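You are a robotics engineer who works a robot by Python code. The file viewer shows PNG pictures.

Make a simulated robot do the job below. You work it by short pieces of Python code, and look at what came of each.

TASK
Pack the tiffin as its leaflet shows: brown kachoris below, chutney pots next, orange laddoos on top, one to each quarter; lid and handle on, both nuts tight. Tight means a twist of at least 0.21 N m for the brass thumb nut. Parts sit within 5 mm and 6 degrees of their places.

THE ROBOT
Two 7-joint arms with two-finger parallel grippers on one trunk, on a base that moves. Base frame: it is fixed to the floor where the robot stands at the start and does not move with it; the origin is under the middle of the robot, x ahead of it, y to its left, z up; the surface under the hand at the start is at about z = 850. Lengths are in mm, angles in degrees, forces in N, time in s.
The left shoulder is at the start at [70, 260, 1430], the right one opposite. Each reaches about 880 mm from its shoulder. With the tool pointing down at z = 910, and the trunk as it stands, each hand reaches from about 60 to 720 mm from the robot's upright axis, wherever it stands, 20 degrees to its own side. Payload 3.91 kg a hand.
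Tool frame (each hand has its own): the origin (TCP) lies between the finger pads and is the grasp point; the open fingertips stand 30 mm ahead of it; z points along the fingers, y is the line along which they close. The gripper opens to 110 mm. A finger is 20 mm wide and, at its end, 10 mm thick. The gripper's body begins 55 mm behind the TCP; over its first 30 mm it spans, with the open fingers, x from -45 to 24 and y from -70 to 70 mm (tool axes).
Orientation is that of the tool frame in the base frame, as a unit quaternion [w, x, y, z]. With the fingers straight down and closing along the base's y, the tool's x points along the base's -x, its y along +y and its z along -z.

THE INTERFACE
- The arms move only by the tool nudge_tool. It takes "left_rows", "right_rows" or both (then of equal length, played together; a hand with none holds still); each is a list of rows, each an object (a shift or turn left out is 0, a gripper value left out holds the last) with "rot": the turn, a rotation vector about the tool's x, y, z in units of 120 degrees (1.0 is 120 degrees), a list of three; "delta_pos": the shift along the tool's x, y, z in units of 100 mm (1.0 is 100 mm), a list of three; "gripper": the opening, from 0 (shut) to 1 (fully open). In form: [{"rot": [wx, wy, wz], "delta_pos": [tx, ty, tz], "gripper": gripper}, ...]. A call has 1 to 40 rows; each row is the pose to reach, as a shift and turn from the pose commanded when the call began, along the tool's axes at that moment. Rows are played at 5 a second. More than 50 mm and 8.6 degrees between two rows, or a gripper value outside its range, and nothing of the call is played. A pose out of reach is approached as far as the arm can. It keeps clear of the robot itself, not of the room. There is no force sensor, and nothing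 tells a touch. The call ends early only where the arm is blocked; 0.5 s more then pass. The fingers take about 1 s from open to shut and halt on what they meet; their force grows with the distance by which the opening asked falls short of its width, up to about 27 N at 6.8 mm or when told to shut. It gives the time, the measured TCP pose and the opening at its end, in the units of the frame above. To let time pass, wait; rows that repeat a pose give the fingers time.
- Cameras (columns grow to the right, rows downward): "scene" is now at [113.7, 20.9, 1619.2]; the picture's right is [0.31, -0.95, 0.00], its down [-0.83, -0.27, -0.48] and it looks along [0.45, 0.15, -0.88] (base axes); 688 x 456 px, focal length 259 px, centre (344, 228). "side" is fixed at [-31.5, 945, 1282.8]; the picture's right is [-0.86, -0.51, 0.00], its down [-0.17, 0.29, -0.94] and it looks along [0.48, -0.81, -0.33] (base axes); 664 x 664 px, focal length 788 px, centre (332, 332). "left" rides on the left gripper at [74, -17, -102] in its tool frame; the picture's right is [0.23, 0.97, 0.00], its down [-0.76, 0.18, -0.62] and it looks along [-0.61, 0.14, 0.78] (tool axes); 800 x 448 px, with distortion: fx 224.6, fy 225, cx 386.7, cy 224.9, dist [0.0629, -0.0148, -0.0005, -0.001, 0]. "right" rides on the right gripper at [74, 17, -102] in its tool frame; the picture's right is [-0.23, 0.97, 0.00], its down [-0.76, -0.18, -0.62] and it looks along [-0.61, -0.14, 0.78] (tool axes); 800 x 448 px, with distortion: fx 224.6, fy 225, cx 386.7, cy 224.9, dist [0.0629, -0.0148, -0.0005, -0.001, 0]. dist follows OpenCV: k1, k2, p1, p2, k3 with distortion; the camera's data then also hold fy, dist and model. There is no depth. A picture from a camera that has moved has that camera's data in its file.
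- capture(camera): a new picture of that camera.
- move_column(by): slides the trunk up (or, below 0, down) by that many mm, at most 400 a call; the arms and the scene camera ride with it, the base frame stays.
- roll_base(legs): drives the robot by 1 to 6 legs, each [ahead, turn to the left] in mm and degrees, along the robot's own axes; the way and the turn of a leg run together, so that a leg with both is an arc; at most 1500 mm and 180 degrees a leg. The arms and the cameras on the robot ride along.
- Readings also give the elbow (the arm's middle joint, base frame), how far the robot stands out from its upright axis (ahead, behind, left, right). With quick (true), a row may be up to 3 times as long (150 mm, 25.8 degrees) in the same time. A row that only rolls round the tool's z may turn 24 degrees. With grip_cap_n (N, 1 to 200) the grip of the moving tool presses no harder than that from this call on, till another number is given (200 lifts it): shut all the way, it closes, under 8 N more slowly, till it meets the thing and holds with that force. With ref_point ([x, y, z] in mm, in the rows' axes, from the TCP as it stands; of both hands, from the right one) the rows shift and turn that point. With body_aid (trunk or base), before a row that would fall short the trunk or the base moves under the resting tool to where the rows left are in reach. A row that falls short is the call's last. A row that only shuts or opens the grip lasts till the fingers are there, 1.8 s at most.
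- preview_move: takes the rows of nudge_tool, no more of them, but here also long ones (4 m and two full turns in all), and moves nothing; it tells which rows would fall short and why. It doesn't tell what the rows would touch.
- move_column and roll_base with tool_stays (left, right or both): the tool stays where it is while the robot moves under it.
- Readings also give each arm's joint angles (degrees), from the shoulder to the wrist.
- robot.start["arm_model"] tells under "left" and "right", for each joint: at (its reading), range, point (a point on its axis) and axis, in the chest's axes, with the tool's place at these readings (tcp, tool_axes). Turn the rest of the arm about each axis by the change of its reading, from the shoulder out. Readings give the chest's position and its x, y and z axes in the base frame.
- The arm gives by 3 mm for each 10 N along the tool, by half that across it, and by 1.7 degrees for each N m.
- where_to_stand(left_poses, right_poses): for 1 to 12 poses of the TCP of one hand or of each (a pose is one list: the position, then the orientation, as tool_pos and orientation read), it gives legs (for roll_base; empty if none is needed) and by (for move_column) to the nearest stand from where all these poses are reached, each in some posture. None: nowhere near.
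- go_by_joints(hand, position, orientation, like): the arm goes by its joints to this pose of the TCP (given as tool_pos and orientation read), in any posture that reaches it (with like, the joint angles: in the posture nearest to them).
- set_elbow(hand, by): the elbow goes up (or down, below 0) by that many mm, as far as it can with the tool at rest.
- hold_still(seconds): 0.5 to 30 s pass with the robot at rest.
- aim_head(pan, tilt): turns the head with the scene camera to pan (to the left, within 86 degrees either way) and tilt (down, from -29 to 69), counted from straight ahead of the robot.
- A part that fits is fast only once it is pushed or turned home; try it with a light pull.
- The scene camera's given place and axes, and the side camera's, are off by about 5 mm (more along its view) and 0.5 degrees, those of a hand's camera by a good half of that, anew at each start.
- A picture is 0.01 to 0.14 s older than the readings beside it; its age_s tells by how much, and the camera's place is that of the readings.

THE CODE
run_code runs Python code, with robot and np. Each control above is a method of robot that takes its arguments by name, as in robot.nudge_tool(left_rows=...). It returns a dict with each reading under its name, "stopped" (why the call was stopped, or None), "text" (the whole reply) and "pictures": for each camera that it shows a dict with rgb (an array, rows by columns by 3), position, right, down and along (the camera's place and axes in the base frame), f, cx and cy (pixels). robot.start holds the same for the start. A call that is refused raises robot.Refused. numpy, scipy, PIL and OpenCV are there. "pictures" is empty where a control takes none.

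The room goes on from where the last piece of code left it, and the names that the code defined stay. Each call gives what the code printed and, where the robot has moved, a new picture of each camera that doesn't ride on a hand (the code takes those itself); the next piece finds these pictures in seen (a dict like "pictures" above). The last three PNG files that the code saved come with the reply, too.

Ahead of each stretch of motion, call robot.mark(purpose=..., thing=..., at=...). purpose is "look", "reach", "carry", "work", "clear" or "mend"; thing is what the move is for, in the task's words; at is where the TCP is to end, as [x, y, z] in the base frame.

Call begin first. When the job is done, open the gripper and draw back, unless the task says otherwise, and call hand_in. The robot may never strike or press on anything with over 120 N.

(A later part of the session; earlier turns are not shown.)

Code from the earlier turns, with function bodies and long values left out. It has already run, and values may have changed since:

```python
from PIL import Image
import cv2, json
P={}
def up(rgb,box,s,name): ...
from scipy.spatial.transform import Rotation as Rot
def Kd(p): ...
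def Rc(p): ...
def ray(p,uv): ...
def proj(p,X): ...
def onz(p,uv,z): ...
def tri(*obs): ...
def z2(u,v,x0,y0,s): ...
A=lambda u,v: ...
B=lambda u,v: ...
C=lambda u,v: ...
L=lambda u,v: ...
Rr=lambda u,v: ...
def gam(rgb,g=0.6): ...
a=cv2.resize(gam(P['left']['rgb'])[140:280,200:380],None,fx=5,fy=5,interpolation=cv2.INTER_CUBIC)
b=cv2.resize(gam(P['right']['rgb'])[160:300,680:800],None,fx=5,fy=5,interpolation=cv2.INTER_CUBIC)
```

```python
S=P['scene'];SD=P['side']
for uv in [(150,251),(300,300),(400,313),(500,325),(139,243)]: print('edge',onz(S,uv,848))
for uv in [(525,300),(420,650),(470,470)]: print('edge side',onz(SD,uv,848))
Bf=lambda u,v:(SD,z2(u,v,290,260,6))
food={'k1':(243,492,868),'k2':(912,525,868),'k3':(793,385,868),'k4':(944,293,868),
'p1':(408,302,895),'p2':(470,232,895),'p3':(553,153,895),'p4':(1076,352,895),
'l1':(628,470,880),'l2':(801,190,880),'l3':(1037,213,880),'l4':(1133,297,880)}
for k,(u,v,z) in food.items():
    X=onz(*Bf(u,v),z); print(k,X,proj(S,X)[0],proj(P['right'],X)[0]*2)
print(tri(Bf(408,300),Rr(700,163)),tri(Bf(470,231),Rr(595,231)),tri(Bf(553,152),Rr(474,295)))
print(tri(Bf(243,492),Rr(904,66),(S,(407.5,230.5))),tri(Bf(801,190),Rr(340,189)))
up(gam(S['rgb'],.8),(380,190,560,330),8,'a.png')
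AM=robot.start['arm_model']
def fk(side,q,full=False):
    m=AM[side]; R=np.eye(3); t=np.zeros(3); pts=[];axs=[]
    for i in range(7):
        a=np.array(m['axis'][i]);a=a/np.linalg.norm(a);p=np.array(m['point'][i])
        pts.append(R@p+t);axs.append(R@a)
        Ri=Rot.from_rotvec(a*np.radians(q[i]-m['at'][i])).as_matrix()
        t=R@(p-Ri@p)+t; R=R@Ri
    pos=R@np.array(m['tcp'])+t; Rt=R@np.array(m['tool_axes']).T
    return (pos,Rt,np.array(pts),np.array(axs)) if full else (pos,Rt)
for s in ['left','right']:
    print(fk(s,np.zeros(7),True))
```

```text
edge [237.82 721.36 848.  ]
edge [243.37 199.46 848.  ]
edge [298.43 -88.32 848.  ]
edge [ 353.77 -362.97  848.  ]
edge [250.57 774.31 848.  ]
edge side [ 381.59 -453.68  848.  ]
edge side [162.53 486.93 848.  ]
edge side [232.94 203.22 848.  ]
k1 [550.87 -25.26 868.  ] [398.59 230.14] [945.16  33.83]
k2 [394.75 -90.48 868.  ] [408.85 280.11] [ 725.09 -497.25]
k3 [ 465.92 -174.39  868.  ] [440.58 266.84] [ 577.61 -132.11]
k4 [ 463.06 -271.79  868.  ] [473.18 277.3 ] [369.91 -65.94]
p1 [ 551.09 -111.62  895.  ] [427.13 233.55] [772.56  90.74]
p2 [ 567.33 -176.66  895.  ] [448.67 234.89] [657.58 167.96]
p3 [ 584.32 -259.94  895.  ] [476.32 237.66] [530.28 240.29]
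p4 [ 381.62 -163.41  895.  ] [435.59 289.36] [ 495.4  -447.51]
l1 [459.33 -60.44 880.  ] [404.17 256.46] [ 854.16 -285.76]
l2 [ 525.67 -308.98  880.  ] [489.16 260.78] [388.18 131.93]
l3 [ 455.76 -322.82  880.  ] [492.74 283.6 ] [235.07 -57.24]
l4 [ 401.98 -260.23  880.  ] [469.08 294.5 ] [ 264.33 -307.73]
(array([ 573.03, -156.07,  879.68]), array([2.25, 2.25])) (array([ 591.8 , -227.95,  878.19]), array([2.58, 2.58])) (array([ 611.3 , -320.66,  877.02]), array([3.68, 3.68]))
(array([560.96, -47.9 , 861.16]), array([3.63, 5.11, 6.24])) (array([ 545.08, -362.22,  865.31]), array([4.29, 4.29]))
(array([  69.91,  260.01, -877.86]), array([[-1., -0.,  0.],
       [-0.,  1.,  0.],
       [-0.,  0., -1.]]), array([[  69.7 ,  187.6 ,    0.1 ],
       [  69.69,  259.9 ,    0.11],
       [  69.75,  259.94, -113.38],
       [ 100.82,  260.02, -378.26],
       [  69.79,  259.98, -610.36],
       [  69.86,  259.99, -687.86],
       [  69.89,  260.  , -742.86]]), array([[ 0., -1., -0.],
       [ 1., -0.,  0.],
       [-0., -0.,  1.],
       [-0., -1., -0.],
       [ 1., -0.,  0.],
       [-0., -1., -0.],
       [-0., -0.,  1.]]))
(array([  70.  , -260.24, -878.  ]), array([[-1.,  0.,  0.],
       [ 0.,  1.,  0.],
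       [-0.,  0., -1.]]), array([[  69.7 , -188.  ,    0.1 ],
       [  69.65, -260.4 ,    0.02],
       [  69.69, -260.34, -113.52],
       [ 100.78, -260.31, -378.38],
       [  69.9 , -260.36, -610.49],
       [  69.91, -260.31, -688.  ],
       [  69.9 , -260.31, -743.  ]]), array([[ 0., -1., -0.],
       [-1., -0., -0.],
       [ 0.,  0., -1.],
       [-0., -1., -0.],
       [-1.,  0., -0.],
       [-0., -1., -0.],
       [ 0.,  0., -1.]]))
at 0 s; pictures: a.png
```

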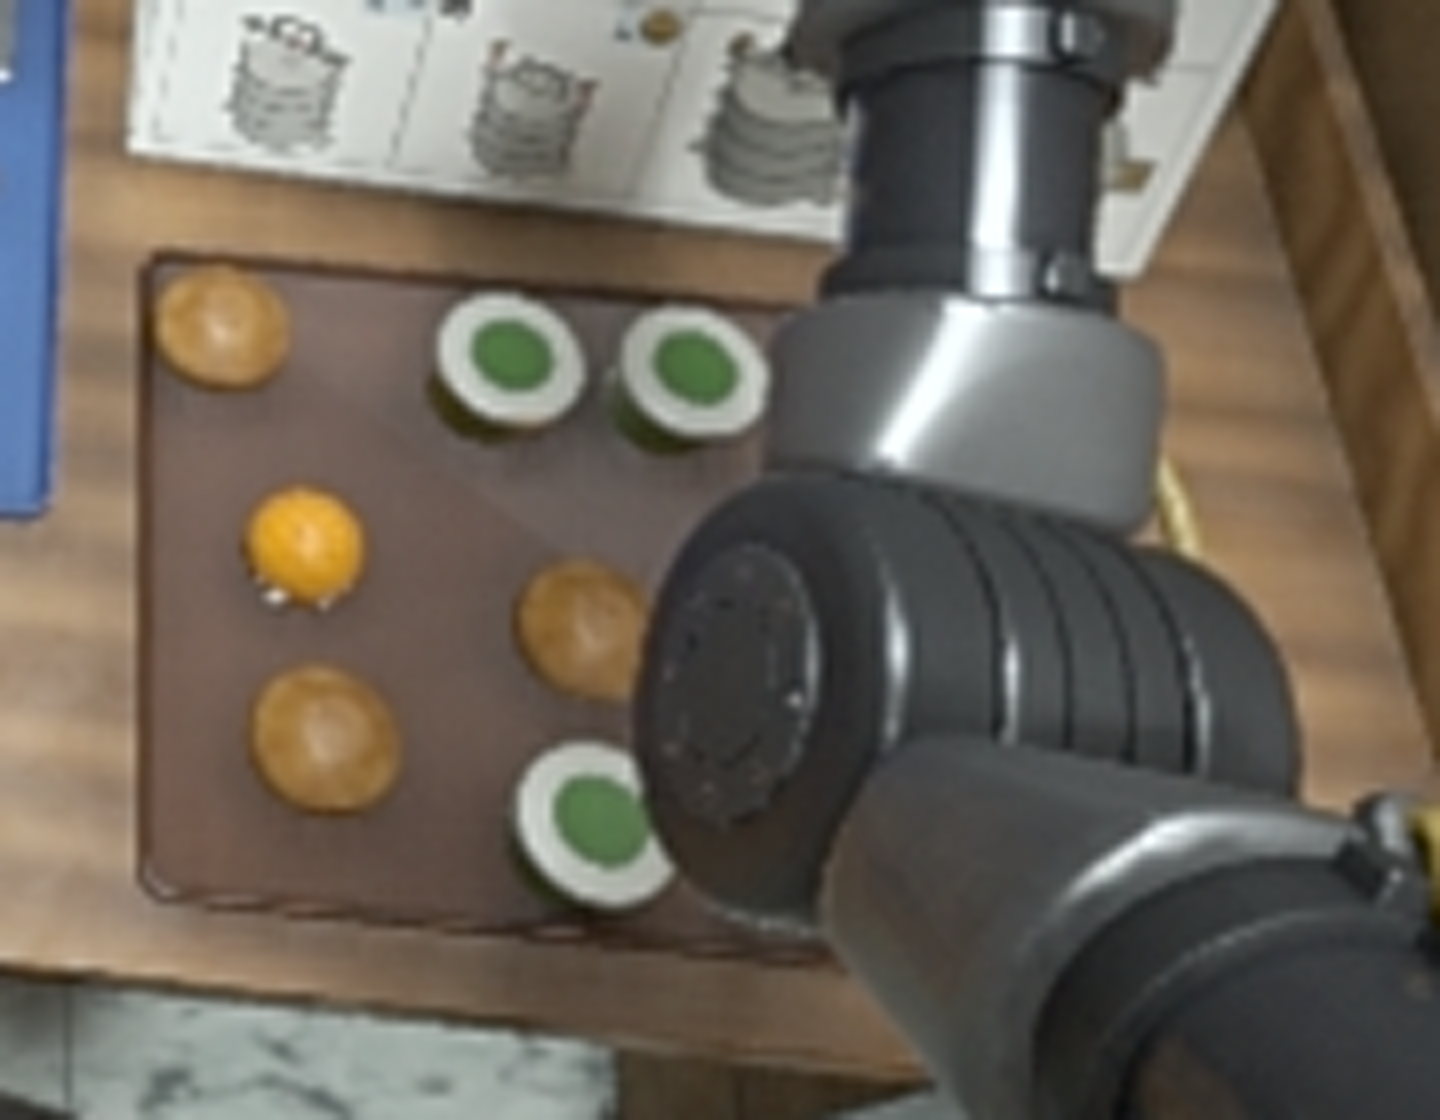

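```python
def Rdown(yaw):  # yaw = world heading of the tool's -x (camera looks that way); yaw 0 = start orientation
    return Rot.from_euler('z',yaw,degrees=True).as_matrix()@np.diag([-1.,1,-1])
def quat(R):
    q=Rot.from_matrix(R).as_quat(); return [float(q[3]),float(q[0]),float(q[1]),float(q[2])]
def Rq(q): return Rot.from_quat([q[1],q[2],q[3],q[0]]).as_matrix()
RNG=np.array(AM['left']['range'])
# analytic-ish sweep for a down-pointing tool: returns best joint margin
def ik(side,pos,R,q0,w=0.0,free7=False,it=60,mid=None):
    q=np.array(q0,float); lo,hi=RNG[:,0],RNG[:,1]
    for k in range(it):
        p,Rt,pts,axs=fk(side,q,True)
        e=np.r_[pos-p,200*Rot.from_matrix(R@Rt.T).as_rotvec()]
        J=np.vstack([np.cross(axs,p-pts).T,200*axs.T])*np.pi/180
        m=np.minimum(q-lo,hi-q); 
        W=np.clip(m/15,0.02,1)
        g=np.where(q-lo<hi-q,1,-1)*np.exp(-m/15)*4
        if free7: g[6]=0;W[6]=1
        Jw=J*W; Ji=W[:,None]*Jw.T@np.linalg.inv(Jw@Jw.T+0.02*np.eye(6))
        N=np.eye(7)-np.linalg.pinv(J)@J
        dq=Ji@(e-J@(N@g))+N@g
        dq*=min(1,12/np.abs(dq).max())
        q=q+dq
        if free7: q[:6]=np.clip(q[:6],lo[:6],hi[:6])
        else: q=np.clip(q,lo,hi)
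    p,Rt=fk(side,q)
    return q,np.linalg.norm(pos-p)+200*np.linalg.norm(Rot.from_matrix(R@Rt.T).as_rotvec())
T={'p3':(611,-320,880),'l2':(545,-362,875),'l3':(470,-375,875),'p4':(390,-215,880),'k2':(400,-115,875),'tin':(767,234,876),'tinH':(767,234,1010),'hand':(770,96,890),'q':(400,565,885),'q2':(320,490,885),'rodL':(323,601,1100),'rodR':(424,424,1100),'mid':(480,150,1100)}
def evalstand(h,d,dz):
    Rb=Rot.from_euler('z',h,degrees=True).as_matrix(); c=Rb@np.array([d,0,0])+[0,0,1430+dz]
    out={}
    for k,X in T.items():
        pos=Rb.T@(np.array(X)-c)
        a=np.degrees(np.arctan2(pos[1]-260,pos[0]-70))
        q,e=ik('left',pos,Rdown(a),[60,np.clip(a+25,-10,100),-60,60,-40,-30,60],free7=True,it=40)
        out[k]=(round(float(e),1),round(float(np.minimum(q-RNG[:,0],RNG[:,1]-q)[:6].min())))
    return out
import time;t=time.time()
for h,d,dz in [(-35,0,-100),(-35,0,-180),(-35,80,0),(-35,80,-100),(-30,100,-100),(-25,100,-100),(-45,60,-100),(-40,120,0),(-30,140,0)]:
    print(h,d,dz,evalstand(h,d,dz))
print(time.time()-t)
print(robot.where_to_stand(left_poses=[list(map(float,T[k]))+quat(Rdown(y)) for k,y in [('p3',-50),('l2',-50),('l3',-50),('tin',-78),('hand',-78),('q',30),('q2',30),('rodL',30)]])['text'])
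```

```text
-35 0 -100 {'p3': (0.0, 10), 'l2': (0.0, 6), 'l3': (0.0, 5), 'p4': (0.0, 16), 'k2': (0.0, 17), 'tin': (0.0, 8), 'tinH': (0.0, 8), 'hand': (0.0, 4), 'q': (0.0, 13), 'q2': (0.0, 9), 'rodL': (0.0, 1), 'rodR': (0.0, 10), 'mid': (12.2, 0)}
-35 0 -180 {'p3': (0.0, 14), 'l2': (0.0, 8), 'l3': (0.0, 4), 'p4': (0.0, 18), 'k2': (0.0, 18), 'tin': (0.0, 7), 'tinH': (0.0, 6), 'hand': (0.0, 9), 'q': (0.0, 18), 'q2': (0.0, 10), 'rodL': (18.6, 0), 'rodR': (0.0, 8), 'mid': (13.4, 0)}
-35 80 0 {'p3': (0.0, 17), 'l2': (0.0, 11), 'l3': (0.0, 8), 'p4': (0.0, 14), 'k2': (0.0, 16), 'tin': (0.0, 23), 'tinH': (0.0, 10), 'hand': (0.0, 16), 'q': (0.0, 8), 'q2': (1.8, 0), 'rodL': (0.0, 4), 'rodR': (0.0, 13), 'mid': (39.2, 0)}
-35 80 -100 {'p3': (0.0, 1), 'l2': (0.0, 2), 'l3': (0.0, 6), 'p4': (0.0, 17), 'k2': (0.0, 17), 'tin': (0.0, 14), 'tinH': (0.0, 4), 'hand': (0.0, 10), 'q': (0.0, 14), 'q2': (0.0, 6), 'rodL': (0.0, 2), 'rodR': (0.0, 4), 'mid': (83.0, 0)}
-30 100 -100 {'p3': (0.0, 4), 'l2': (0.0, 6), 'l3': (0.0, 2), 'p4': (0.0, 17), 'k2': (0.0, 17), 'tin': (0.0, 11), 'tinH': (0.0, 7), 'hand': (0.0, 11), 'q': (0.0, 13), 'q2': (0.0, 8), 'rodL': (0.0, 2), 'rodR': (0.0, 8), 'mid': (85.7, 0)}
-25 100 -100 {'p3': (0.0, 6), 'l2': (0.0, 0), 'l3': (19.5, 0), 'p4': (0.0, 13), 'k2': (0.0, 17), 'tin': (0.0, 9), 'tinH': (0.0, 9), 'hand': (0.0, 11), 'q': (0.0, 13), 'q2': (0.0, 9), 'rodL': (0.0, 3), 'rodR': (0.0, 5), 'mid': (68.9, 0)}
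-45 60 -100 {'p3': (0.0, 8), 'l2': (0.0, 8), 'l3': (0.0, 12), 'p4': (0.0, 18), 'k2': (0.0, 16), 'tin': (0.0, 27), 'tinH': (0.0, 11), 'hand': (0.0, 12), 'q': (0.0, 5), 'q2': (0.7, 0), 'rodL': (0.0, 1), 'rodR': (34.7, 0), 'mid': (64.0, 0)}
-40 120 0 {'p3': (0.0, 11), 'l2': (0.0, 12), 'l3': (0.0, 8), 'p4': (0.0, 15), 'k2': (0.0, 16), 'tin': (0.0, 37), 'tinH': (0.0, 23), 'hand': (0.0, 22), 'q': (0.0, 4), 'q2': (38.9, 0), 'rodL': (0.0, 1), 'rodR': (0.0, 5), 'mid': (51.9, 0)}
-30 140 0 {'p3': (0.0, 16), 'l2': (0.0, 9), 'l3': (0.0, 6), 'p4': (0.0, 14), 'k2': (0.0, 15), 'tin': (0.0, 23), 'tinH': (0.0, 10), 'hand': (0.0, 15), 'q': (0.0, 8), 'q2': (4.6, 0), 'rodL': (0.0, 4), 'rodR': (0.0, 12), 'mid': (72.4, 0)}
6.573566913604736
legs: [[75.0, 0.0], [0.0, -60.0]]
by: -100.0
at 0 s; pictures: scene, side
```

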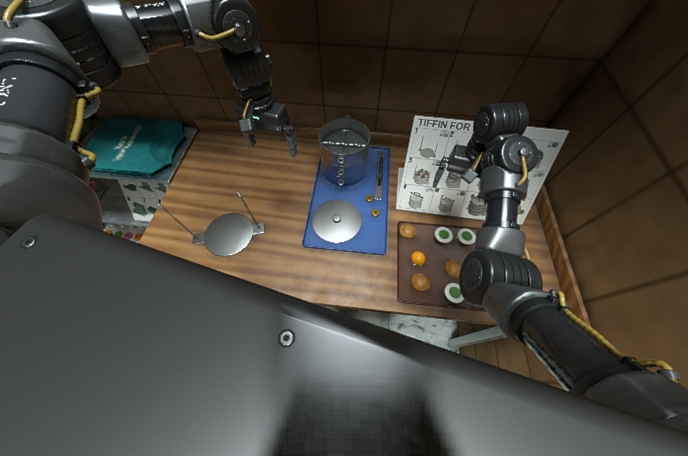

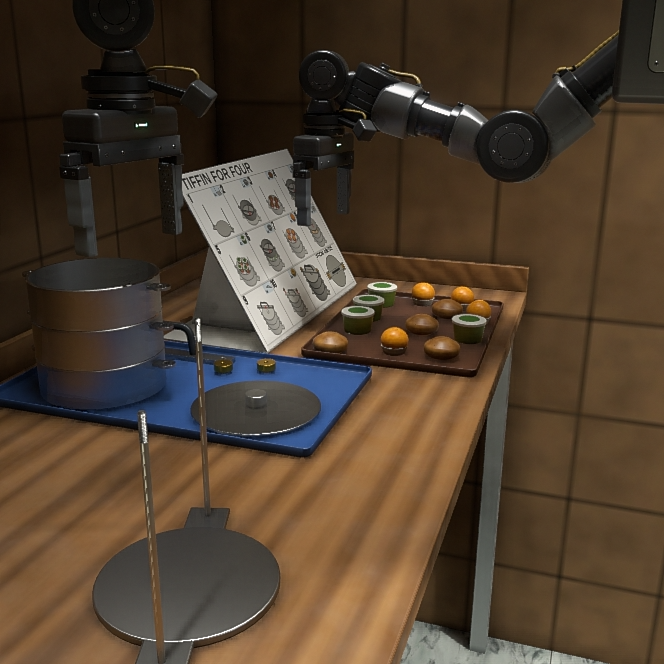

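```python
# self-motion for a down tool: parametrise by q6 and heading phi of link 5-6
from scipy.optimize import brentq
LU=np.hypot(378.3,31); LF=np.hypot(232.1,31); aU=np.degrees(np.arctan2(31,378.3)); aF=np.degrees(np.arctan2(31,232.1))
def sols(pos,side='left'):
    """all (q1..q6, phi) for TCP pos in chest axes, tool down (left arm)"""
    Sh=np.array([69.7,259.9,0]); W=np.array(pos,float)+[0,0,190]
    ph=np.radians(np.arange(-180,180,1.0))[:,None]; q6=np.radians(np.arange(-115,116,3.0))[None,:]
    h=np.stack([np.cos(ph),np.sin(ph),0*ph],-1); z=np.array([0,0,1.])
    # link frame: zl (up the link), xl (joint5 axis), yl
    zl=np.cos(q6)[...,None]*z+np.sin(q6)[...,None]*h
    xl=np.cos(q6)[...,None]*h-np.sin(q6)[...,None]*z
    yl=np.cross(zl,xl)
    W5=W+77.5*zl; d=Sh-W5; D=np.linalg.norm(d,axis=-1)
    out=[]
    # q5 from plane condition: forearm frame yf perpendicular to d
    a=np.arctan2((d*yl).sum(-1),(d*zl).sum(-1))
    # in-plane angle
    zf=np.cos(a)[...,None]*zl+np.sin(a)[...,None]*yl
    dx=(d*xl).sum(-1); dz=(d*zf).sum(-1)
    c=(D**2+LF**2-LU**2)/(2*D*LF); ok=np.abs(c)<1
    be=np.arccos(np.clip(c,-1,1))
    res=np.arctan2(dx,dz)+be-np.radians(aF)
    res=np.where(ok,res,np.nan)
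    I,J=np.where(res[:-1]*res[1:]<0)
    for i,j in zip(I,J):
        if abs(res[i,j]-res[i+1,j])>0.5: continue
        E=W5[i,j]+232.1*zf[i,j]+31*xl[i,j]
        yf=np.cross(zf[i,j],xl[i,j])
        ce=(LU**2+LF**2-D[i,j]**2)/(2*LU*LF); q4=180-np.degrees(np.arccos(ce))+aU+aF
        Rf=np.c_[xl[i,j],yf,zf[i,j]]; Ru=Rf@Rot.from_euler('y',q4,degrees=True).as_matrix()
        e=Rot.from_matrix(Ru).as_euler('YXZ',degrees=True)
        for e1,e2,e3 in [e,(e[0]+180,180-e[1],e[2]+180)]:
            w=lambda x:(x+180)%360-180
            out.append([w(-e1),w(e2),w(e3),q4,np.degrees(a[i,j]),np.degrees(q6[0,j]),np.degrees(ph[i,0])])
    return np.array(out).reshape(-1,7)
s=sols([545.5,368.9,-295.2])
print(s[np.argsort(np.abs(s[:,0]-90)+np.abs(s[:,1]-45))[:4]])
print(fk('left',s[np.argsort(np.abs(s[:,0]-90)+np.abs(s[:,1]-45))[3]]))
print(onz(SD,(528,292),845),onz(SD,(380,277),845),onz(S,(545,190),845),onz(S,(590,318),845))
print(onz(SD,(420,625),0),onz(SD,(660,660),0),onz(SD,(480,650),0))
```

```text
[[ 87.53 141.7  -91.07  88.68 -87.44   2.   -37.  ]
 [ 91.3  143.54 -95.93  89.53 -84.83  -1.   -36.  ]
 [ 83.48 140.02 -86.06  87.84 -89.93   5.   -38.  ]
 [ 79.15 138.52 -80.91  87.03 -92.27   8.   -39.  ]]
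(array([ -73.17,  739.05, -198.82]), array([[-0.21,  0.98,  0.  ],
       [ 0.98,  0.21,  0.  ],
       [ 0.  ,  0.  , -1.  ]]))
[ 396.06 -518.17  845.  ] [ 694.94 -467.58  845.  ] [ 897.75 -505.53  845.  ] [ 454.38 -608.68  845.  ]
[ 576.19 -482.67    0.  ] [  64.93 -653.87    0.  ] [ 423.33 -476.65    0.  ]
at 0 s; pictures: none, as the robot has not moved
```

```python
import inspect
def sols(pos):
    Sh=np.array([69.7,259.9,0]); W=np.array(pos,float)+[0,0,190]
    ph=np.radians(np.arange(-180,181,1.0))[:,None]; q6=np.radians(np.arange(-114,116,4.0))[None,:]
    h=np.stack([np.cos(ph),np.sin(ph),0*ph],-1); z=np.array([0,0,1.])
    zl=np.cos(q6)[...,None]*z+np.sin(q6)[...,None]*h
    xl=np.cos(q6)[...,None]*h-np.sin(q6)[...,None]*z
    yl=np.cross(zl,xl)
    W5=W+77.5*zl; d=Sh-W5; D=np.linalg.norm(d,axis=-1)
    a=np.arctan2((d*yl).sum(-1),(d*zl).sum(-1))
    zf=np.cos(a)[...,None]*zl+np.sin(a)[...,None]*yl
    dx=(d*xl).sum(-1); dz=(d*zf).sum(-1)
    c=(D**2+LF**2-LU**2)/(2*D*LF); ok=np.abs(c)<1
    be=np.arccos(np.clip(c,-1,1))
    res=np.where(ok,np.arctan2(dx,dz)-be-np.radians(aF),np.nan)
    I,J=np.where((res[:-1]*res[1:]<0)&(np.abs(res[:-1]-res[1:])<.5))
    if len(I)==0: return np.zeros((0,7))
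    yf=np.cross(zf[I,J],xl[I,J])
    q4=180-np.degrees(np.arccos((LU**2+LF**2-D[I,J]**2)/(2*LU*LF)))+aU+aF
    Ru=np.stack([xl[I,J],yf,zf[I,J]],-1)@Rot.from_euler('y',q4[:,None],degrees=True).as_matrix()
    e=Rot.from_matrix(Ru).as_euler('YXZ',degrees=True); w=lambda x:(x+180)%360-180
    o1=np.c_[w(-e[:,0]),e[:,1],e[:,2],q4,np.degrees(a[I,J]),np.degrees(q6[0,J]),np.degrees(ph[I,0])]
    o2=o1.copy();o2[:,0]=w(o1[:,0]+180);o2[:,1]=w(180-o1[:,1]);o2[:,2]=w(o1[:,2]+180)
    return np.vstack([o1,o2])
def marg(s): return np.minimum(s[:,:6]-RNG[:6,0],RNG[:6,1]-s[:,:6]).min(1)
s=sols([545.5,368.9,-295.2]); print(s[np.argsort(np.abs(s[:,0]-90)+np.abs(s[:,1]-45))[:2]])
T['mid']=(620,200,1050);T['mid2']=(520,150,1000);T['tifH']=(373,513,1095);T['lid']=(533,185,885)
def evalstand(h,d,dz,verbose=False,c0=None):
    Rb=Rot.from_euler('z',h,degrees=True).as_matrix(); c=Rb@np.array([d,0,0])+[0,0,1430+dz]
    if c0 is not None: c=c+[c0,0,0]
    out={}
    for k,X in T.items():
        s=sols(Rb.T@(np.array(X)-c)); s=s[s[:,1]<90]
        if len(s)==0: out[k]=-99; continue
        m=marg(s); i=m.argmax(); out[k]=round(m[i])
        if verbose: print(k,round(m[i]),s[i].round())
    return out
print(list(T))
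for h in [-25,-35,-45]:
  for d in [0,60,120]:
    for dz in [0,-80]:
        o=evalstand(h,d,dz); print(h,d,dz,min(o.values()),list(o.values()))
```

```text
[[  92.82   44.95 -101.21   89.98  -80.79    2.   -135.  ]
 [  87.09   44.47  -90.78   88.51  -87.13   -2.   -134.  ]]
['p3', 'l2', 'l3', 'p4', 'k2', 'tin', 'tinH', 'hand', 'q', 'q2', 'rodL', 'rodR', 'mid', 'mid2', 'tifH', 'lid']
-25 0 0 -99 [-99, -99, -99, 15, 25, -99, 23, -99, 46, 15, 31, 0, 22, 18, 23, 32]
-25 0 -80 -99 [-99, -99, -99, 15, 23, 32, 19, 30, 18, 13, 25, -99, 19, 13, 18, 25]
-25 60 0 -99 [-99, -99, -99, 15, 24, 37, 26, 37, 17, 13, 28, -99, 18, 6, 20, 36]
-25 60 -80 -99 [0, -99, -5, 15, 22, 29, 21, 27, 19, 9, 20, -99, 15, -99, 17, 21]
-25 120 0 -99 [4, -3, -3, 17, 22, 35, 25, 31, 15, 13, 28, -99, 18, -99, 18, 33]
-25 120 -80 -99 [7, 1, -2, 11, 12, 31, 24, 27, 12, -1, 17, -99, -14, -99, 19, 9]
-35 0 0 -99 [-99, -99, -99, 24, 26, 31, 25, 35, 15, 28, 22, 0, 21, 20, 26, 40]
-35 0 -80 -99 [-99, -99, 4, 24, 20, 29, 23, 25, 23, 3, 15, -99, 25, 2, 21, 26]
-35 60 0 -9 [13, 8, 7, 25, 23, 36, 26, 33, 27, 20, 14, 0, 21, -9, 24, 37]
-35 60 -80 -99 [18, 12, 8, 21, 13, 30, 26, 30, 19, 0, 10, -99, 16, -99, 15, 14]
-35 120 0 -99 [21, 15, 12, 21, 19, 39, 26, 36, 35, 28, 3, 18, 20, -99, 16, 31]
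-35 120 -80 -99 [24, 18, 13, 19, 1, 35, 25, 30, 5, 2, -12, -38, -19, -99, 12, 17]
-45 0 0 -99 [-99, -99, 15, 25, 28, 38, 25, 36, 33, 41, -9, 19, 25, 13, 20, 39]
-45 0 -80 -99 [26, 21, 18, 21, 22, 35, 25, 30, 17, 9, -4, -20, 24, -99, 10, 21]
-45 60 0 -2 [29, 24, 22, 23, 24, 45, 28, 38, 35, 27, -2, 15, 26, 13, 12, 35]
-45 60 -80 -99 [27, 25, 23, 20, 10, 32, 28, 30, 22, 15, -16, 18, 17, -99, 6, 18]
-45 120 0 -99 [30, 28, 25, 21, 17, 50, 23, 39, 27, 27, -4, 16, 19, -99, 0, 24]
-45 120 -80 -99 [24, 24, 24, 20, -99, 42, 30, 33, 19, 19, -16, 12, -13, -99, -13, 8]
at 0 s; pictures: none, as the robot has not moved
```

```python
def sols(pos,dq6=4.0,dph=1.0):
    Sh=np.array([69.7,259.9,0]); W=np.array(pos,float)+[0,0,190]
    ph=np.radians(np.arange(-180,181,dph))[:,None]; q6=np.radians(np.arange(-114,116,dq6))[None,:]
    h=np.stack([np.cos(ph),np.sin(ph),0*ph],-1); z=np.array([0,0,1.])
    zl=np.cos(q6)[...,None]*z+np.sin(q6)[...,None]*h
    xl=np.cos(q6)[...,None]*h-np.sin(q6)[...,None]*z
    yl=np.cross(zl,xl)
    W5=W+77.5*zl; d=Sh-W5; D=np.linalg.norm(d,axis=-1)
    a=np.arctan((d*yl).sum(-1)/(d*zl).sum(-1))
    zf=np.cos(a)[...,None]*zl+np.sin(a)[...,None]*yl
    dx=(d*xl).sum(-1); dz=(d*zf).sum(-1)
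    c=(D**2+LF**2-LU**2)/(2*D*LF); ok=np.abs(c)<1
    be=np.arccos(np.clip(c,-1,1))
    res=np.where(ok,np.arctan2(dx,dz)-be-np.radians(aF),np.nan)
    I,J=np.where((res[:-1]*res[1:]<0)&(np.abs(res[:-1]-res[1:])<.5))
    I2,J2=np.where((res[:,:-1]*res[:,1:]<0)&(np.abs(res[:,:-1]-res[:,1:])<.5))
    I=np.r_[I,I2];J=np.r_[J,J2]
    if len(I)==0: return np.zeros((0,7))
    yf=np.cross(zf[I,J],xl[I,J])
    q4=180-np.degrees(np.arccos((LU**2+LF**2-D[I,J]**2)/(2*LU*LF)))+aU+aF
    Ru=np.stack([xl[I,J],yf,zf[I,J]],-1)@Rot.from_euler('y',q4[:,None],degrees=True).as_matrix()
    e=Rot.from_matrix(Ru).as_euler('YXZ',degrees=True); w=lambda x:(x+180)%360-180
    o1=np.c_[w(-e[:,0]),e[:,1],e[:,2],q4,np.degrees(a[I,J]),np.degrees(q6[0,J]),np.degrees(ph[I,0])]
    return o1
print(list(T))
for h in [-30,-38,-45]:
  for d in [0,60,120]:
    for dz in [0,-60]:
        o=evalstand(h,d,dz); print(h,d,dz,min(o.values()),list(o.values()))
evalstand(-38,60,0,True)
```

```text
['p3', 'l2', 'l3', 'p4', 'k2', 'tin', 'tinH', 'hand', 'q', 'q2', 'rodL', 'rodR', 'mid', 'mid2', 'tifH', 'lid']
-30 0 0 -99 [-99, -99, -99, 20, 28, 24, 26, 25, 57, 43, 31, 18, 24, 19, 25, 37]
-30 0 -60 -99 [-99, -99, -99, 19, 23, 33, 23, 33, 27, 19, 29, 12, 24, 20, 21, 28]
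-30 60 0 -99 [-99, -99, -2, 21, 26, 37, 25, 33, 53, 45, 28, 15, 24, 18, 25, 37]
-30 60 -60 2 [9, 4, 2, 19, 23, 32, 24, 29, 29, 21, 23, 10, 25, 10, 22, 24]
-30 120 0 5 [13, 7, 5, 18, 21, 40, 27, 35, 47, 43, 15, 15, 21, 10, 29, 32]
-30 120 -60 1 [15, 8, 5, 16, 20, 34, 26, 31, 24, 39, 14, 10, 16, 1, 19, 21]
-38 0 0 -99 [-99, -99, -99, 26, 27, 37, 28, 37, 50, 45, 20, 19, 26, 22, 27, 37]
-38 0 -60 -99 [-99, -99, 8, 25, 20, 33, 24, 31, 20, 17, 19, 13, 28, 17, 19, 32]
-38 60 0 11 [19, 13, 11, 23, 25, 42, 29, 36, 44, 42, 11, 20, 25, 16, 26, 36]
-38 60 -60 5 [21, 16, 13, 21, 16, 35, 26, 30, 40, 38, 5, 14, 22, 7, 24, 26]
-38 120 0 2 [27, 20, 16, 23, 22, 44, 28, 38, 37, 36, 2, 21, 21, 9, 15, 32]
-38 120 -60 -26 [26, 22, 17, 21, 12, 40, 27, 31, 34, 29, -26, 17, 16, 1, 15, 21]
-45 0 0 -99 [-99, -99, 15, 26, 28, 38, 28, 37, 41, 41, 5, 20, 25, 20, 25, 40]
-45 0 -60 -2 [25, 20, 17, 25, 20, 38, 26, 33, 38, 33, -2, 16, 25, 12, 19, 31]
-45 60 0 -2 [29, 24, 22, 23, 24, 45, 31, 38, 35, 35, -2, 23, 26, 14, 14, 36]
-45 60 -60 -26 [28, 26, 24, 21, 15, 40, 27, 34, 29, 28, -26, 19, 21, 5, 11, 26]
-45 120 0 -4 [31, 28, 25, 21, 17, 50, 31, 43, 27, 27, -4, 16, 22, 10, 0, 32]
-45 120 -60 -27 [27, 27, 25, 13, 16, 46, 28, 36, 22, 20, -25, 8, 16, 2, -27, 13]
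p3 19 [ 49.  -4. -23.  24. -40. -66. -56.]
l2 13 [ 45. -10. -25.  28. -34. -70. -57.]
l3 11 [ 46. -12. -42.  30. -54. -62. -89.]
p4 23 [  69.    4. -124.   91.  -55.  -22. -177.]
k2 25 [  64.   19. -122.  105.  -56.  -34. -173.]
tin 42 [  54.   56. -105.   50.  -42.   10.  -92.]
tinH 29 [  81.   70. -117.   74.  -55.    6.  -97.]
hand 36 [  64.   49. -110.   56.  -48.    6. -103.]
q 44 [ -22.   77. -103.   72.   34.    2.  -95.]
q2 42 [ -24.   77. -102.   93.   37.  -14.  -83.]
rodL 11 [149.  87.  49.  92.  73.   2. -90.]
rodR 20 [111.  76. 103. 124.  58. -14. -74.]
mid 25 [  95.   16.  122.  116.   58.  -10. -142.]
mid2 16 [  77.   65. -130.  128.  -48.  -34. -142.]
tifH 26 [139.  77.  73. 112.  58.  -2. -80.]
lid 36 [  45.   68. -107.  108.  -34.  -30. -116.]
at 0 s; pictures: none, as the robot has not moved
```

```python
import matplotlib; matplotlib.use('Agg'); import matplotlib.pyplot as plt
def solsall(pos):
    o1=sols(pos,2.0); w=lambda x:(x+180)%360-180
    o2=o1.copy();o2[:,0]=w(o1[:,0]+180);o2[:,1]=w(180-o1[:,1]);o2[:,2]=w(o1[:,2]+180)
    return np.vstack([o1,o2])
def fam(h,d,dz,keys,c0=(0,0)):
    Rb=Rot.from_euler('z',h,degrees=True).as_matrix(); c=Rb@np.array([d,0,0])+[c0[0],c0[1],1430+dz]
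    print('stand',h,d,dz,'shoulder',c+Rb@[70,260,0])
    for k in keys:
        s=solsall(Rb.T@(np.array(T[k])-c)); m=marg(s); s=s[m>0]; m=m[m>0]
        print(k)
        for lo in range(-70,170,30):
          for sg in (-1,1):
            j=np.where((s[:,0]>=lo)&(s[:,0]<lo+30)&(s[:,2]*sg>0))[0]
            if len(j): i=j[m[j].argmax()]; print('   ',round(m[i]),s[i].round())
T['tifT']=(373,513,1055)
fam(-35,60,0,['l3','mid','tifT','tifH','q','rodL','rodR'])
```

```text
Traceback (most recent call last):
  File "code10", line 2, in <module>
    import matplotlib; matplotlib.use('Agg'); import matplotlib.pyplot as plt
    ^^^^^^^^^^^^^^^^^
ModuleNotFoundError: No module named 'matplotlib'
at 0 s; pictures: none, as the robot has not moved
```

```python
def solsall(pos):
    o1=sols(pos,2.0); w=lambda x:(x+180)%360-180
    o2=o1.copy();o2[:,0]=w(o1[:,0]+180);o2[:,1]=w(180-o1[:,1]);o2[:,2]=w(o1[:,2]+180)
    return np.vstack([o1,o2])
def fam(h,d,dz,keys,c0=(0,0)):
    Rb=Rot.from_euler('z',h,degrees=True).as_matrix(); c=Rb@np.array([d,0,0])+[c0[0],c0[1],1430+dz]
    print('stand',h,d,dz,'shoulder',c+Rb@[70,260,0])
    for k in keys:
        s=solsall(Rb.T@(np.array(T[k])-c)); m=marg(s); s=s[m>0]; m=m[m>0]
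        print(k)
        for sg in (-1,):
          for lo in range(-70,170,30):
            j=np.where((s[:,0]>=lo)&(s[:,0]<lo+30)&(s[:,2]*sg>0))[0]
            if len(j): i=j[m[j].argmax()]; print('   ',round(m[i]),s[i].round())
T['tifT']=(373,513,1055)
fam(-35,60,0,['l3','mid','tifT','tifH','q','rodL','rodR'])
fam(-35,0,-100,['l3','p3','mid','tifT','tifH','q','rodL','rodR'])
```

```text
stand -35 60 0 shoulder [ 255.62  138.41 1430.  ]
l3
    7 [ 41. -16. -33.  32. -36. -72. -69.]
    5 [ 51. -18. -46.  17. -49. -56. -87.]
mid
    11 [ -55.  120.   -0.  116.  -30.   -6. -129.]
    6 [  39.   80.  -56.  114.  -78.  -14. -120.]
    14 [  71.   81.  -94.  114.  -70.  -12. -121.]
    13 [ 104.   80. -134.  115.  -61.  -10. -122.]
tifT
    21 [-45. 105. -92. 112.  47.  -4. -85.]
    32 [ -32.  104. -100.  112.   42.   -4.  -83.]
    30 [  -3.  108. -117.  112.   29.   -2.  -80.]
    20 [  25.  115. -127.  113.    9.    0.  -75.]
    19 [  59.  128. -128.  112.  -25.   -2.  -66.]
    9 [  81.  138. -120.  111.  -54.   -6.  -59.]
tifH
    21 [-45. 108. -98. 115.  53.  -2. -83.]
    29 [ -34.  111. -104.  115.   47.    0.  -83.]
    28 [  -6.  115. -116.  116.   29.    2.  -79.]
    24 [  22.  120. -123.  116.    7.    2.  -74.]
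    15 [  50.  132. -121.  116.  -25.    2.  -67.]
    4 [  83.  143. -109.  114.  -66.   -4.  -59.]
q
    23 [-43.  82. -67.  78.  20.   6. -89.]
    47 [-19.  82. -97.  77.  26.   4. -93.]
    38 [  -9.   82. -109.   77.   28.    4.  -95.]
    8 [ 120.  138. -139.   71.  -57.  -12.  -29.]
rodL
    18 [ -41.   99. -115.   96.   66.    4.  -90.]
    19 [ -29.   98. -127.   96.   65.    4.  -88.]
    8 [  -6.  102. -139.   98.   55.    8.  -85.]
    14 [  49.  133. -133.  101.  -13.   16.  -58.]
    14 [  53.  132. -133.  100.  -17.   14.  -57.]
    0 [  82.  147. -111.   96.  -64.    4.  -39.]
rodR
    16 [-49. 121. -82. 128.  43.  -8. -88.]
    16 [-31. 120. -88. 128.  29.  -8. -87.]
    16 [ -5. 120. -95. 128.   9.  -8. -86.]
    16 [  23.  122. -103.  128.  -13.   -8.  -85.]
    16 [  59.  129. -107.  128.  -45.   -8.  -83.]
    10 [  90.  124. -110.  127.  -74.  -12.  -91.]
stand -35 0 -100 shoulder [ 206.47  172.83 1330.  ]
l3
    4 [ 49. -19. -19.  35. -34. -86. -60.]
    5 [ 55. -18. -23.  25. -47. -78. -74.]
p3
    10 [ 61. -13.  -9.  17.  -8. -78. -23.]
mid
    14 [ -41.  133.   -7.  115.  -29.   10. -135.]
    18 [ -39.  129.   -3.  115.  -36.   10. -133.]
    7 [ 116.   75. -126.  112.  -77.    2. -125.]
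tifT
    22 [-41. 123. -99. 122.  49.   4. -87.]
    22 [ -35.  122. -101.  122.   44.    4.  -86.]
    20 [  -4.  127. -104.  123.   15.    6.  -83.]
    15 [  27.  132. -103.  123.  -17.    6.  -79.]
    12 [  53.  135. -100.  122.  -45.    4.  -76.]
    1 [ 85. 138. -93. 120. -83.   0. -72.]
tifH
    15 [ -51.  125. -105.  123.   63.    8.  -87.]
    18 [ -38.  129. -105.  124.   50.   10.  -87.]
    16 [  -9.  131. -105.  124.   21.   10.  -83.]
    11 [  20.  136. -100.  124.  -13.   10.  -80.]
    7 [ 63. 140. -89. 123. -64.   8. -75.]
q
    23 [-43.  99. -73.  95.  27.   2. -94.]
    47 [-11. 100. -97.  96.  18.   4. -90.]
    45 [  -4.  100. -102.   96.   16.    4.  -89.]
    26 [  22.  101. -121.   96.    8.    4.  -85.]
    12 [  76.  119. -135.   95.  -33.    2.  -65.]
    18 [ 101.  129. -129.   92.  -60.   -8.  -53.]
    12 [ 110.  135. -123.   90.  -71.  -14.  -47.]
rodL
    13 [ -41.  113. -121.  107.   71.   12.  -89.]
    22 [ -25.  118. -125.  108.   57.   16.  -86.]
    21 [  -5.  126. -125.  110.   34.   20.  -80.]
    11 [  21.  136. -118.  111.   -1.   22.  -70.]
    3 [  56.  144. -101.  108.  -52.   16.  -57.]
rodR
    6 [-59. 141. -94. 134.  61.   6. -95.]
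    8 [-24. 139. -86. 133.  21.   4. -95.]
    10 [ -4. 137. -82. 133.  -1.   4. -96.]
    10 [ 55. 131. -77. 134. -64.   6. -97.]
at 0 s; pictures: none, as the robot has not moved
```

```python
ST=dict(robot.start)
CMD={s:(np.array(ST[s+'_tool_pos'],float),Rq(ST[s+'_orientation'])) for s in ['left','right']}
def rows_from(cur,poses):
    p0,R0=cur; rows=[]
    for ps in poses:
        r={'delta_pos':[float(v) for v in R0.T@(np.array(ps[0],float)-p0)/100],'rot':[float(v) for v in Rot.from_matrix(R0.T@ps[1]).as_rotvec(degrees=True)/120]}
        if len(ps)>2 and ps[2] is not None: r['gripper']=float(np.clip(ps[2]/110,0,1))
        rows.append(r)
    return rows
def pv(stand,wps,side='left'):
    x,y,h,dz=stand; Rb=Rot.from_euler('z',h,degrees=True).as_matrix()
    poses=[(Rb.T@(np.array(w[:3],float)-[x,y,dz]),Rdown(w[3]-h)) for w in wps]
    return robot.preview_move(**{side+'_rows':rows_from(CMD[side],poses)})
path=[(767,234,1040,-78),(767,234,980,-78),(767,234,1040,-78),(600,420,1060,-20),(373,513,1060,30),(373,513,890,30),(373,513,1060,30),(560,250,1060,-10),(560,-48,950,-40),(545,-362,950,-50),(545,-362,875,-50),(545,-362,950,-50),(580,50,1000,-20),(520,350,1095,0),(373,513,1095,30),(360,560,890,30)]
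r=pv((49,-34,-35,0),path); print(r)
```

```text
{'stopped': None, 'text': 'left hand would fall short: row 11 (row 11: joint 2, 3 at its end (1 is at the shoulder); short by 33.0 mm and 0.0 degrees; another posture of the arm reaches the last pose; with body_aid the robot looks for a place from which the rows are in reach)', 'left hand would fall short': 'row 11 (row 11: joint 2, 3 at its end (1 is at the shoulder); short by 33.0 mm and 0.0 degrees; another posture of the arm reaches the last pose; with body_aid the robot looks for a place from which the rows are in reach)', 'pictures': {}}
at 0 s; pictures: scene, side
```

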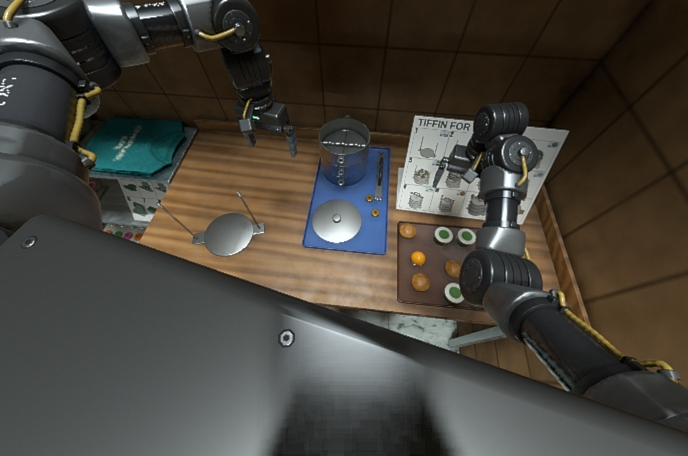

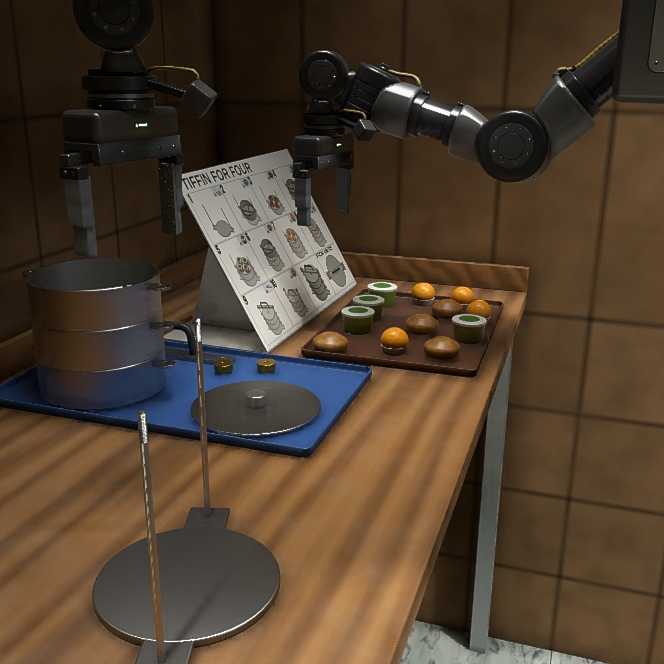

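```python
def pvs(stand,path,side='left'):
    try:
        r=pv(stand,path,side); t=r['text']
        return 'ok' if 'fall short:' not in t or 'none' in t[:60] else t[28:150]
    except robot.Refused as e: return 'REF '+str(e)[:100]
pA=[(767,234,1040,-78),(767,234,876,-78),(767,234,1040,-78),(600,420,1060,-20),(373,513,1060,30),(373,513,890,30),(373,513,1060,30),(560,250,1060,-10),(560,-48,950,-40),(400,-115,950,-40),(400,-115,875,-40),(400,-115,950,-40),(540,150,1050,-20),(480,400,1095,0),(373,513,1095,30),(360,560,890,30)]
pB=[(600,420,1060,-20),(373,513,1060,30),(373,513,940,30),(373,513,1060,30),(560,250,1060,-10),(560,-48,950,-40),(611,-320,950,-50),(611,-320,880,-50),(545,-362,875,-50),(470,-375,875,-50),(470,-375,950,-50),(580,50,1000,-20),(520,350,1095,0),(373,513,1095,30),(323,601,1100,30),(424,424,1100,30)]
t=time.time()
print(pv((49,-34,-35,0),pA[:3])['text'])
for st in [(49,-34,-35,0),(0,0,-45,-60),(42,-42,-45,0),(20,-80,-40,0),(-20,-80,-40,-80),(-56,-73,-35,-100),(-60,-60,-42,-100),(75,0,-60,-100)]:
    print(st,'\n  A',pvs(st,pA),'\n  B',pvs(st,pB))
print(time.time()-t)
```

```text
every row is in reach
(49, -34, -35, 0) 
  A row 10, 12, 13 (row 10: joint 5, 7 at its end (1 is at the shoulder); short by 29.0 mm and 0.0 degrees; another posture of 
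  B row 8, 9, 10 (row 8: joint 3 at its end (1 is at the shoulder); short by 24.0 mm and 0.0 degrees; another posture of the a
(0, 0, -45, -60) 
  A row 10, 11, 12, 13 (row 10: joint 5, 7 at its end (1 is at the shoulder); short by 56.0 mm and 1.0 degrees; another postur 
  B ok
(42, -42, -45, 0) 
  A row 10, 11, 12, 13 (row 10: joint 5, 7 at its end (1 is at the shoulder); short by 52.0 mm and 0.0 degrees; another postur 
  B ok
(20, -80, -40, 0) 
  A row 10, 12, 13 (row 10: joint 5, 7 at its end (1 is at the shoulder); short by 12.0 mm and 0.0 degrees; another posture of 
  B ok
(-20, -80, -40, -80) 
  A row 10, 11, 12, 13 (row 10: joint 5, 7 at its end (1 is at the shoulder); short by 34.0 mm and 0.0 degrees; another postur 
  B row 1, 2, 3, 4, 5, 6 (row 1: joint 3, 5 at its end (1 is at the shoulder); short by 259.0 mm and 9.0 degrees; another post
(-56, -73, -35, -100) 
  A row 4, 5, 6, 7, 8, 9, 14, 15, 16 (row 4: joint 3, 5 at its end (1 is at the shoulder); short by 61.0 mm and 14.0 degrees;  
  B row 1, 2, 3, 4, 5, 8, 13, 14, 15, 16 (row 1: joint 3, 5 at its end (1 is at the shoulder); short by 160.0 mm and 5.0 degre
(-60, -60, -42, -100) 
  A row 4, 5, 6, 7, 8, 9, 10, 12, 13, 14, 15, 16 (row 4: joint 3, 5 at its end (1 is at the shoulder); short by 126.0 mm and 2 
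  B row 1, 2, 3, 4, 5, 6 (row 1: joint 3, 5 at its end (1 is at the shoulder); short by 261.0 mm and 10.0 degrees; another pos
(75, 0, -60, -100) 
  A row 1, 2, 3, 4, 5, 6, 7, 8, 9, 10, 11, 12, 13, 14, 15, 16 (row 1: joint 5 at its end (1 is at the shoulder); short by 239. 
  B row 1, 2, 3, 4, 5, 6, 7, 12, 13, 14, 15, 16 (row 1: joint 3, 5 at its end (1 is at the shoulder); short by 428.0 mm and 24
7.852282524108887
at 0 s; pictures: scene, side
```

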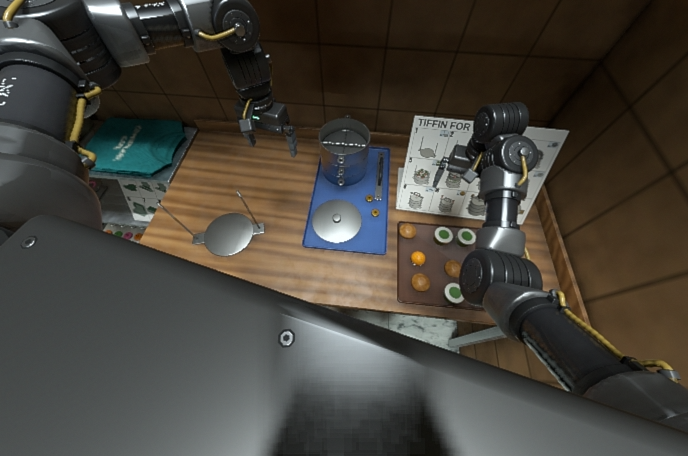

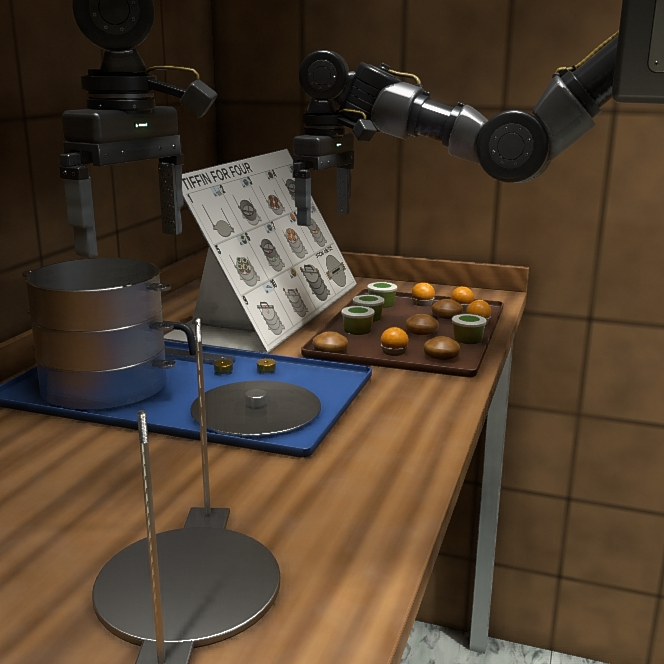

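```python
pre=[(600,300,1100,-60)]
pA=pre+[(767,234,1040,-78),(767,234,876,-78),(767,234,1040,-78),(560,420,1060,-120),(373,513,1060,-150),(373,513,890,-150),(373,513,1060,-150),(540,250,1040,-130),(520,-48,950,-110),(390,-115,950,-110),(390,-115,870,-110),(380,-215,870,-110),(380,-215,950,-110),(560,100,1020,-120),(500,400,1100,-140),(373,513,1100,-150),(360,560,890,-150)]
pB=pre+[(560,420,1060,-120),(373,513,1060,-150),(560,250,1060,-130),(560,-48,950,-110),(620,-330,950,-100),(620,-330,875,-100),(545,-375,870,-100),(470,-390,870,-100),(470,-390,950,-100),(580,50,1000,-120),(520,350,1100,-140),(373,513,1100,-150),(323,601,1110,-150),(424,424,1110,-150)]
pC=pre+[(775,96,950,-78),(775,96,885,-78),(775,96,1050,-78),(560,420,1150,-120),(373,513,1150,-150),(373,513,1070,-150),(373,513,1150,-150),(600,300,1100,-130),(598,71,880,-110),(600,300,1100,-110),(323,601,1110,-30),(323,601,1060,-30),(323,601,1060,-150),(323,601,1060,-280)]
def st_(h,d,dz=0): return (d*np.cos(np.radians(h)),d*np.sin(np.radians(h)),h,dz)
for h,d in [(-38,60),(-40,75),(-42,50),(-42,70),(-45,40),(-45,60),(-48,40),(-50,20)]:
    st=st_(h,d); print(h,d,'\n  A',pvs(st,pA),'\n  B',pvs(st,pB),'\n  C',pvs(st,pC))
```

```text
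-38 60 
  A ok 
  B row 7, 8, 9 (row 7: joint 3 at its end (1 is at the shoulder); short by 24.0 mm and 0.0 degrees; another posture of the ar 
  C ok
-40 75 
  A ok 
  B ok 
  C ok
-42 50 
  A ok 
  B row 8 (row 8: joint 3 at its end (1 is at the shoulder); short by 21.0 mm and 0.0 degrees; another posture of the arm reac 
  C ok
-42 70 
  A ok 
  B ok 
  C ok
-45 40 
  A ok 
  B ok 
  C ok
-45 60 
  A ok 
  B ok 
  C ok
-48 40 
  A ok 
  B ok 
  C ok
-50 20 
  A row 7 (row 7: joint 2, 3 at its end (1 is at the shoulder); short by 9.0 mm and 0.0 degrees; another posture of the arm re 
  B ok 
  C ok
at 0 s; pictures: scene, side
```

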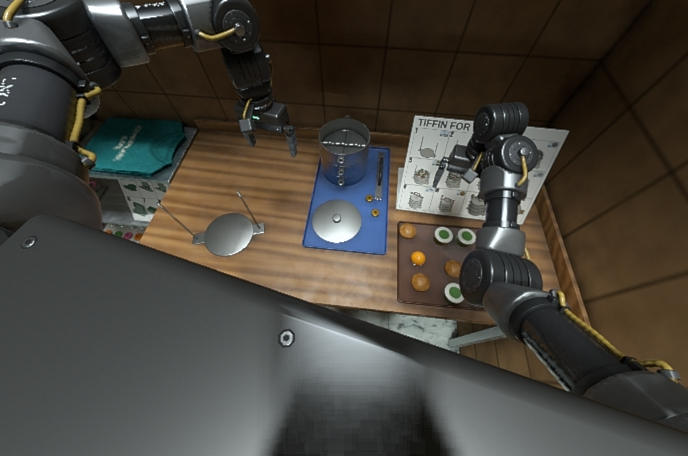

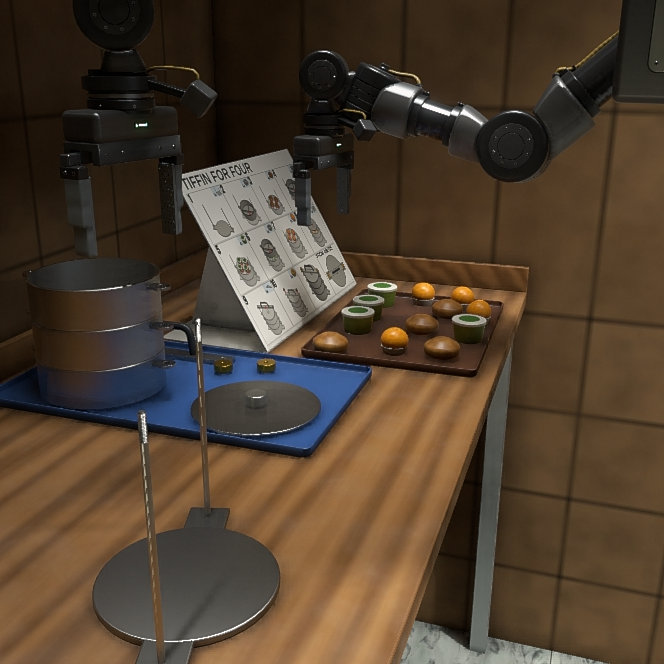

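```python
from scipy.spatial.transform import Slerp
from scipy.interpolate import PchipInterpolator
import pickle
LOG=[]; IMG={}
GW={'left':110.,'right':110.}
def yaw_of(R): return float(np.degrees(np.arctan2(-R[1,0],-R[0,0])))
def tilt_of(R): return Rot.from_matrix(R@Rdown(yaw_of(R)).T).as_rotvec(degrees=True)[:2]
YAW={'left':0.,'right':0.}
def plan(side,wps,v=42.,w=8.0,acc=14.,n=None,rnd=40.,vend=None):
    """wps: (x,y,z,yaw[,grip[,tilt(2)]]) ; corner-rounded path with eased speed. returns poses"""
    p0,R0=CMD[side]; y0=YAW[side]+((yaw_of(R0)-YAW[side]+180)%360-180)
    K=[np.r_[p0,y0,GW[side],tilt_of(R0)]]
    for q in wps:
        g=q[4] if len(q)>4 and q[4] is not None else K[-1][4]
        tl=q[5] if len(q)>5 else TILT[side]
        K.append(np.r_[np.array(q[:4],float),g,tl])
    K=np.array(K)
    def dist(a,b): return max(np.linalg.norm(a[:3]-b[:3]),np.hypot(a[3]-b[3],np.linalg.norm(a[5:]-b[5:]))*v/w,1e-6)
    pts=[K[0]]
    for i in range(1,len(K)-1):
        la,lb=dist(K[i-1],K[i]),dist(K[i],K[i+1]); r=rnd[i-1] if np.ndim(rnd) else rnd
        a=K[i]+(K[i-1]-K[i])*min(r/la,.5 if i>1 else .9); b=K[i]+(K[i+1]-K[i])*min(r/lb,.5 if i<len(K)-2 else .9)
        for t in np.linspace(0,1,12): pts.append((1-t)**2*a+2*t*(1-t)*K[i]+t*t*b)
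    pts.append(K[-1]); pts=np.array(pts)
    s=np.r_[0,np.cumsum([dist(pts[i],pts[i+1]) for i in range(len(pts)-1)])]; Lg=s[-1]
    ss=np.linspace(0,Lg,600); sm=(ss[1:]+ss[:-1])/2
    vv=np.minimum(v,np.minimum(np.sqrt(2*acc*sm),np.sqrt(2*(vend or acc)*(Lg-sm))))
    tt=np.r_[0,np.cumsum(np.diff(ss)/vv)]
    N=n or max(1,int(np.ceil(tt[-1])))
    si=np.interp(np.arange(1,N+1)/N*tt[-1],tt,ss)
    Q=np.array([np.interp(si,s,pts[:,k]) for k in range(7)]).T
    return [(q[:3],Rot.from_rotvec([q[5],q[6],0],degrees=True).as_matrix()@Rdown(q[3]),q[4],q[3]) for q in Q]
TILT={'left':np.zeros(2),'right':np.zeros(2)}
def meas(side='left'): return np.array(ST[side+'_tool_pos'],float),Rq(ST[side+'_orientation'])
def report(side='left'):
    p,R=meas(side); pc,Rc_=CMD[side]
    print(side,'t',ST['time_s'],'pos',p,'yaw %.2f'%yaw_of(R),'tilt',tilt_of(R),'w',ST[side+'_gripper_width'],'| meas-cmd',p-pc,Rot.from_matrix(R@Rc_.T).as_rotvec(degrees=True),'| q',ST[side+'_joint angles'],'stopped',ST['stopped'])
def upd(r):
    ST.update({k:v for k,v in r.items() if k!='pictures'}); LOG.append({k:v for k,v in r.items() if k!='pictures'})
def play(left=None,right=None,check=True,quiet=False,**kw):
    P_={s:p for s,p in (('left',left),('right',right)) if p}
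    N=max(len(p) for p in P_.values())
    for s in P_: P_[s]=P_[s]+[P_[s][-1]]*(N-len(P_[s]))
    for i0 in range(0,N,40):
        args={s+'_rows':rows_from(CMD[s],p[i0:i0+40]) for s,p in P_.items()}
        if check:
            t=robot.preview_move(**args)['text']
            if 'every row is in reach' not in t: raise RuntimeError('preview: '+t)
        r=robot.nudge_tool(**args,**kw); upd(r)
        for s,p in P_.items():
            e=p[i0:i0+40][-1]; CMD[s]=(np.array(e[0],float),e[1]); GW[s]=e[2]; YAW[s]=e[3]
        if r['stopped']:
            print('STOPPED',r['text']); 
            for s in P_: report(s)
            raise RuntimeError('stopped')
    if not quiet:
        for s in P_: report(s)
    return r
def go(wps,side='left',check=True,cap=None,quiet=False,**k):
    kw={'grip_cap_n':cap} if cap else {}
    return play(**{side:plan(side,wps,**k)},check=check,quiet=quiet,**kw)
def snap(name,cams=('left','side')):
    for c in cams:
        p=robot.capture(camera=c)['pictures'][c]; p=dict(p); p['st']=dict(ST); p['cam']=c; IMG[name+'_'+c]=p
    return [IMG[name+'_'+c] for c in cams]
for c in P: P[c]['st']=dict(ST); P[c]['cam']=c; IMG['0_'+c]=P[c]
CMD['left']=(CMD['left'][0],Rdown(0)); CMD['right']=(CMD['right'][0],Rdown(0))
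pr=plan('right',[(300,-220,965,0)])
pl=plan('left',[(680,265,1100,-50,40)],n=len(pr))
print(len(pr))
robot.mark(purpose='reach',thing='top tin (right arm drawn in for the turn)',at=[680,265,1100])
r=play(left=pl,right=pr); print(r['text'])
l,rr,sc,sd=snap('1',('left','right','scene','side'))
up(l['rgb'],(0,0,800,448),2,'l.png');up(rr['rgb'],(0,0,800,448),2,'r.png')
```

```text
12
Traceback (most recent call last):
  File "code15", line 73, in <module>
    r=play(left=pl,right=pr); print(r['text'])
  File "code15", line 49, in play
    if 'every row is in reach' not in t: raise RuntimeError('preview: '+t)
                                         ^^^^^^^^^^^^^^^^^^^^^^^^^^^^^^^^^
RuntimeError: preview: right hand would fall short: row 2, 3, 4, 5, 6, 7, 8, 9, 10, 11, 12 (row 2: the arm would meet the robot's body; short by 20.0 mm and 0.0 degrees; the last pose is in reach with the trunk moved by -50.0 mm; with body_aid the robot looks for a place from which the rows are in reach)
at 0 s; pictures: scene, side
```

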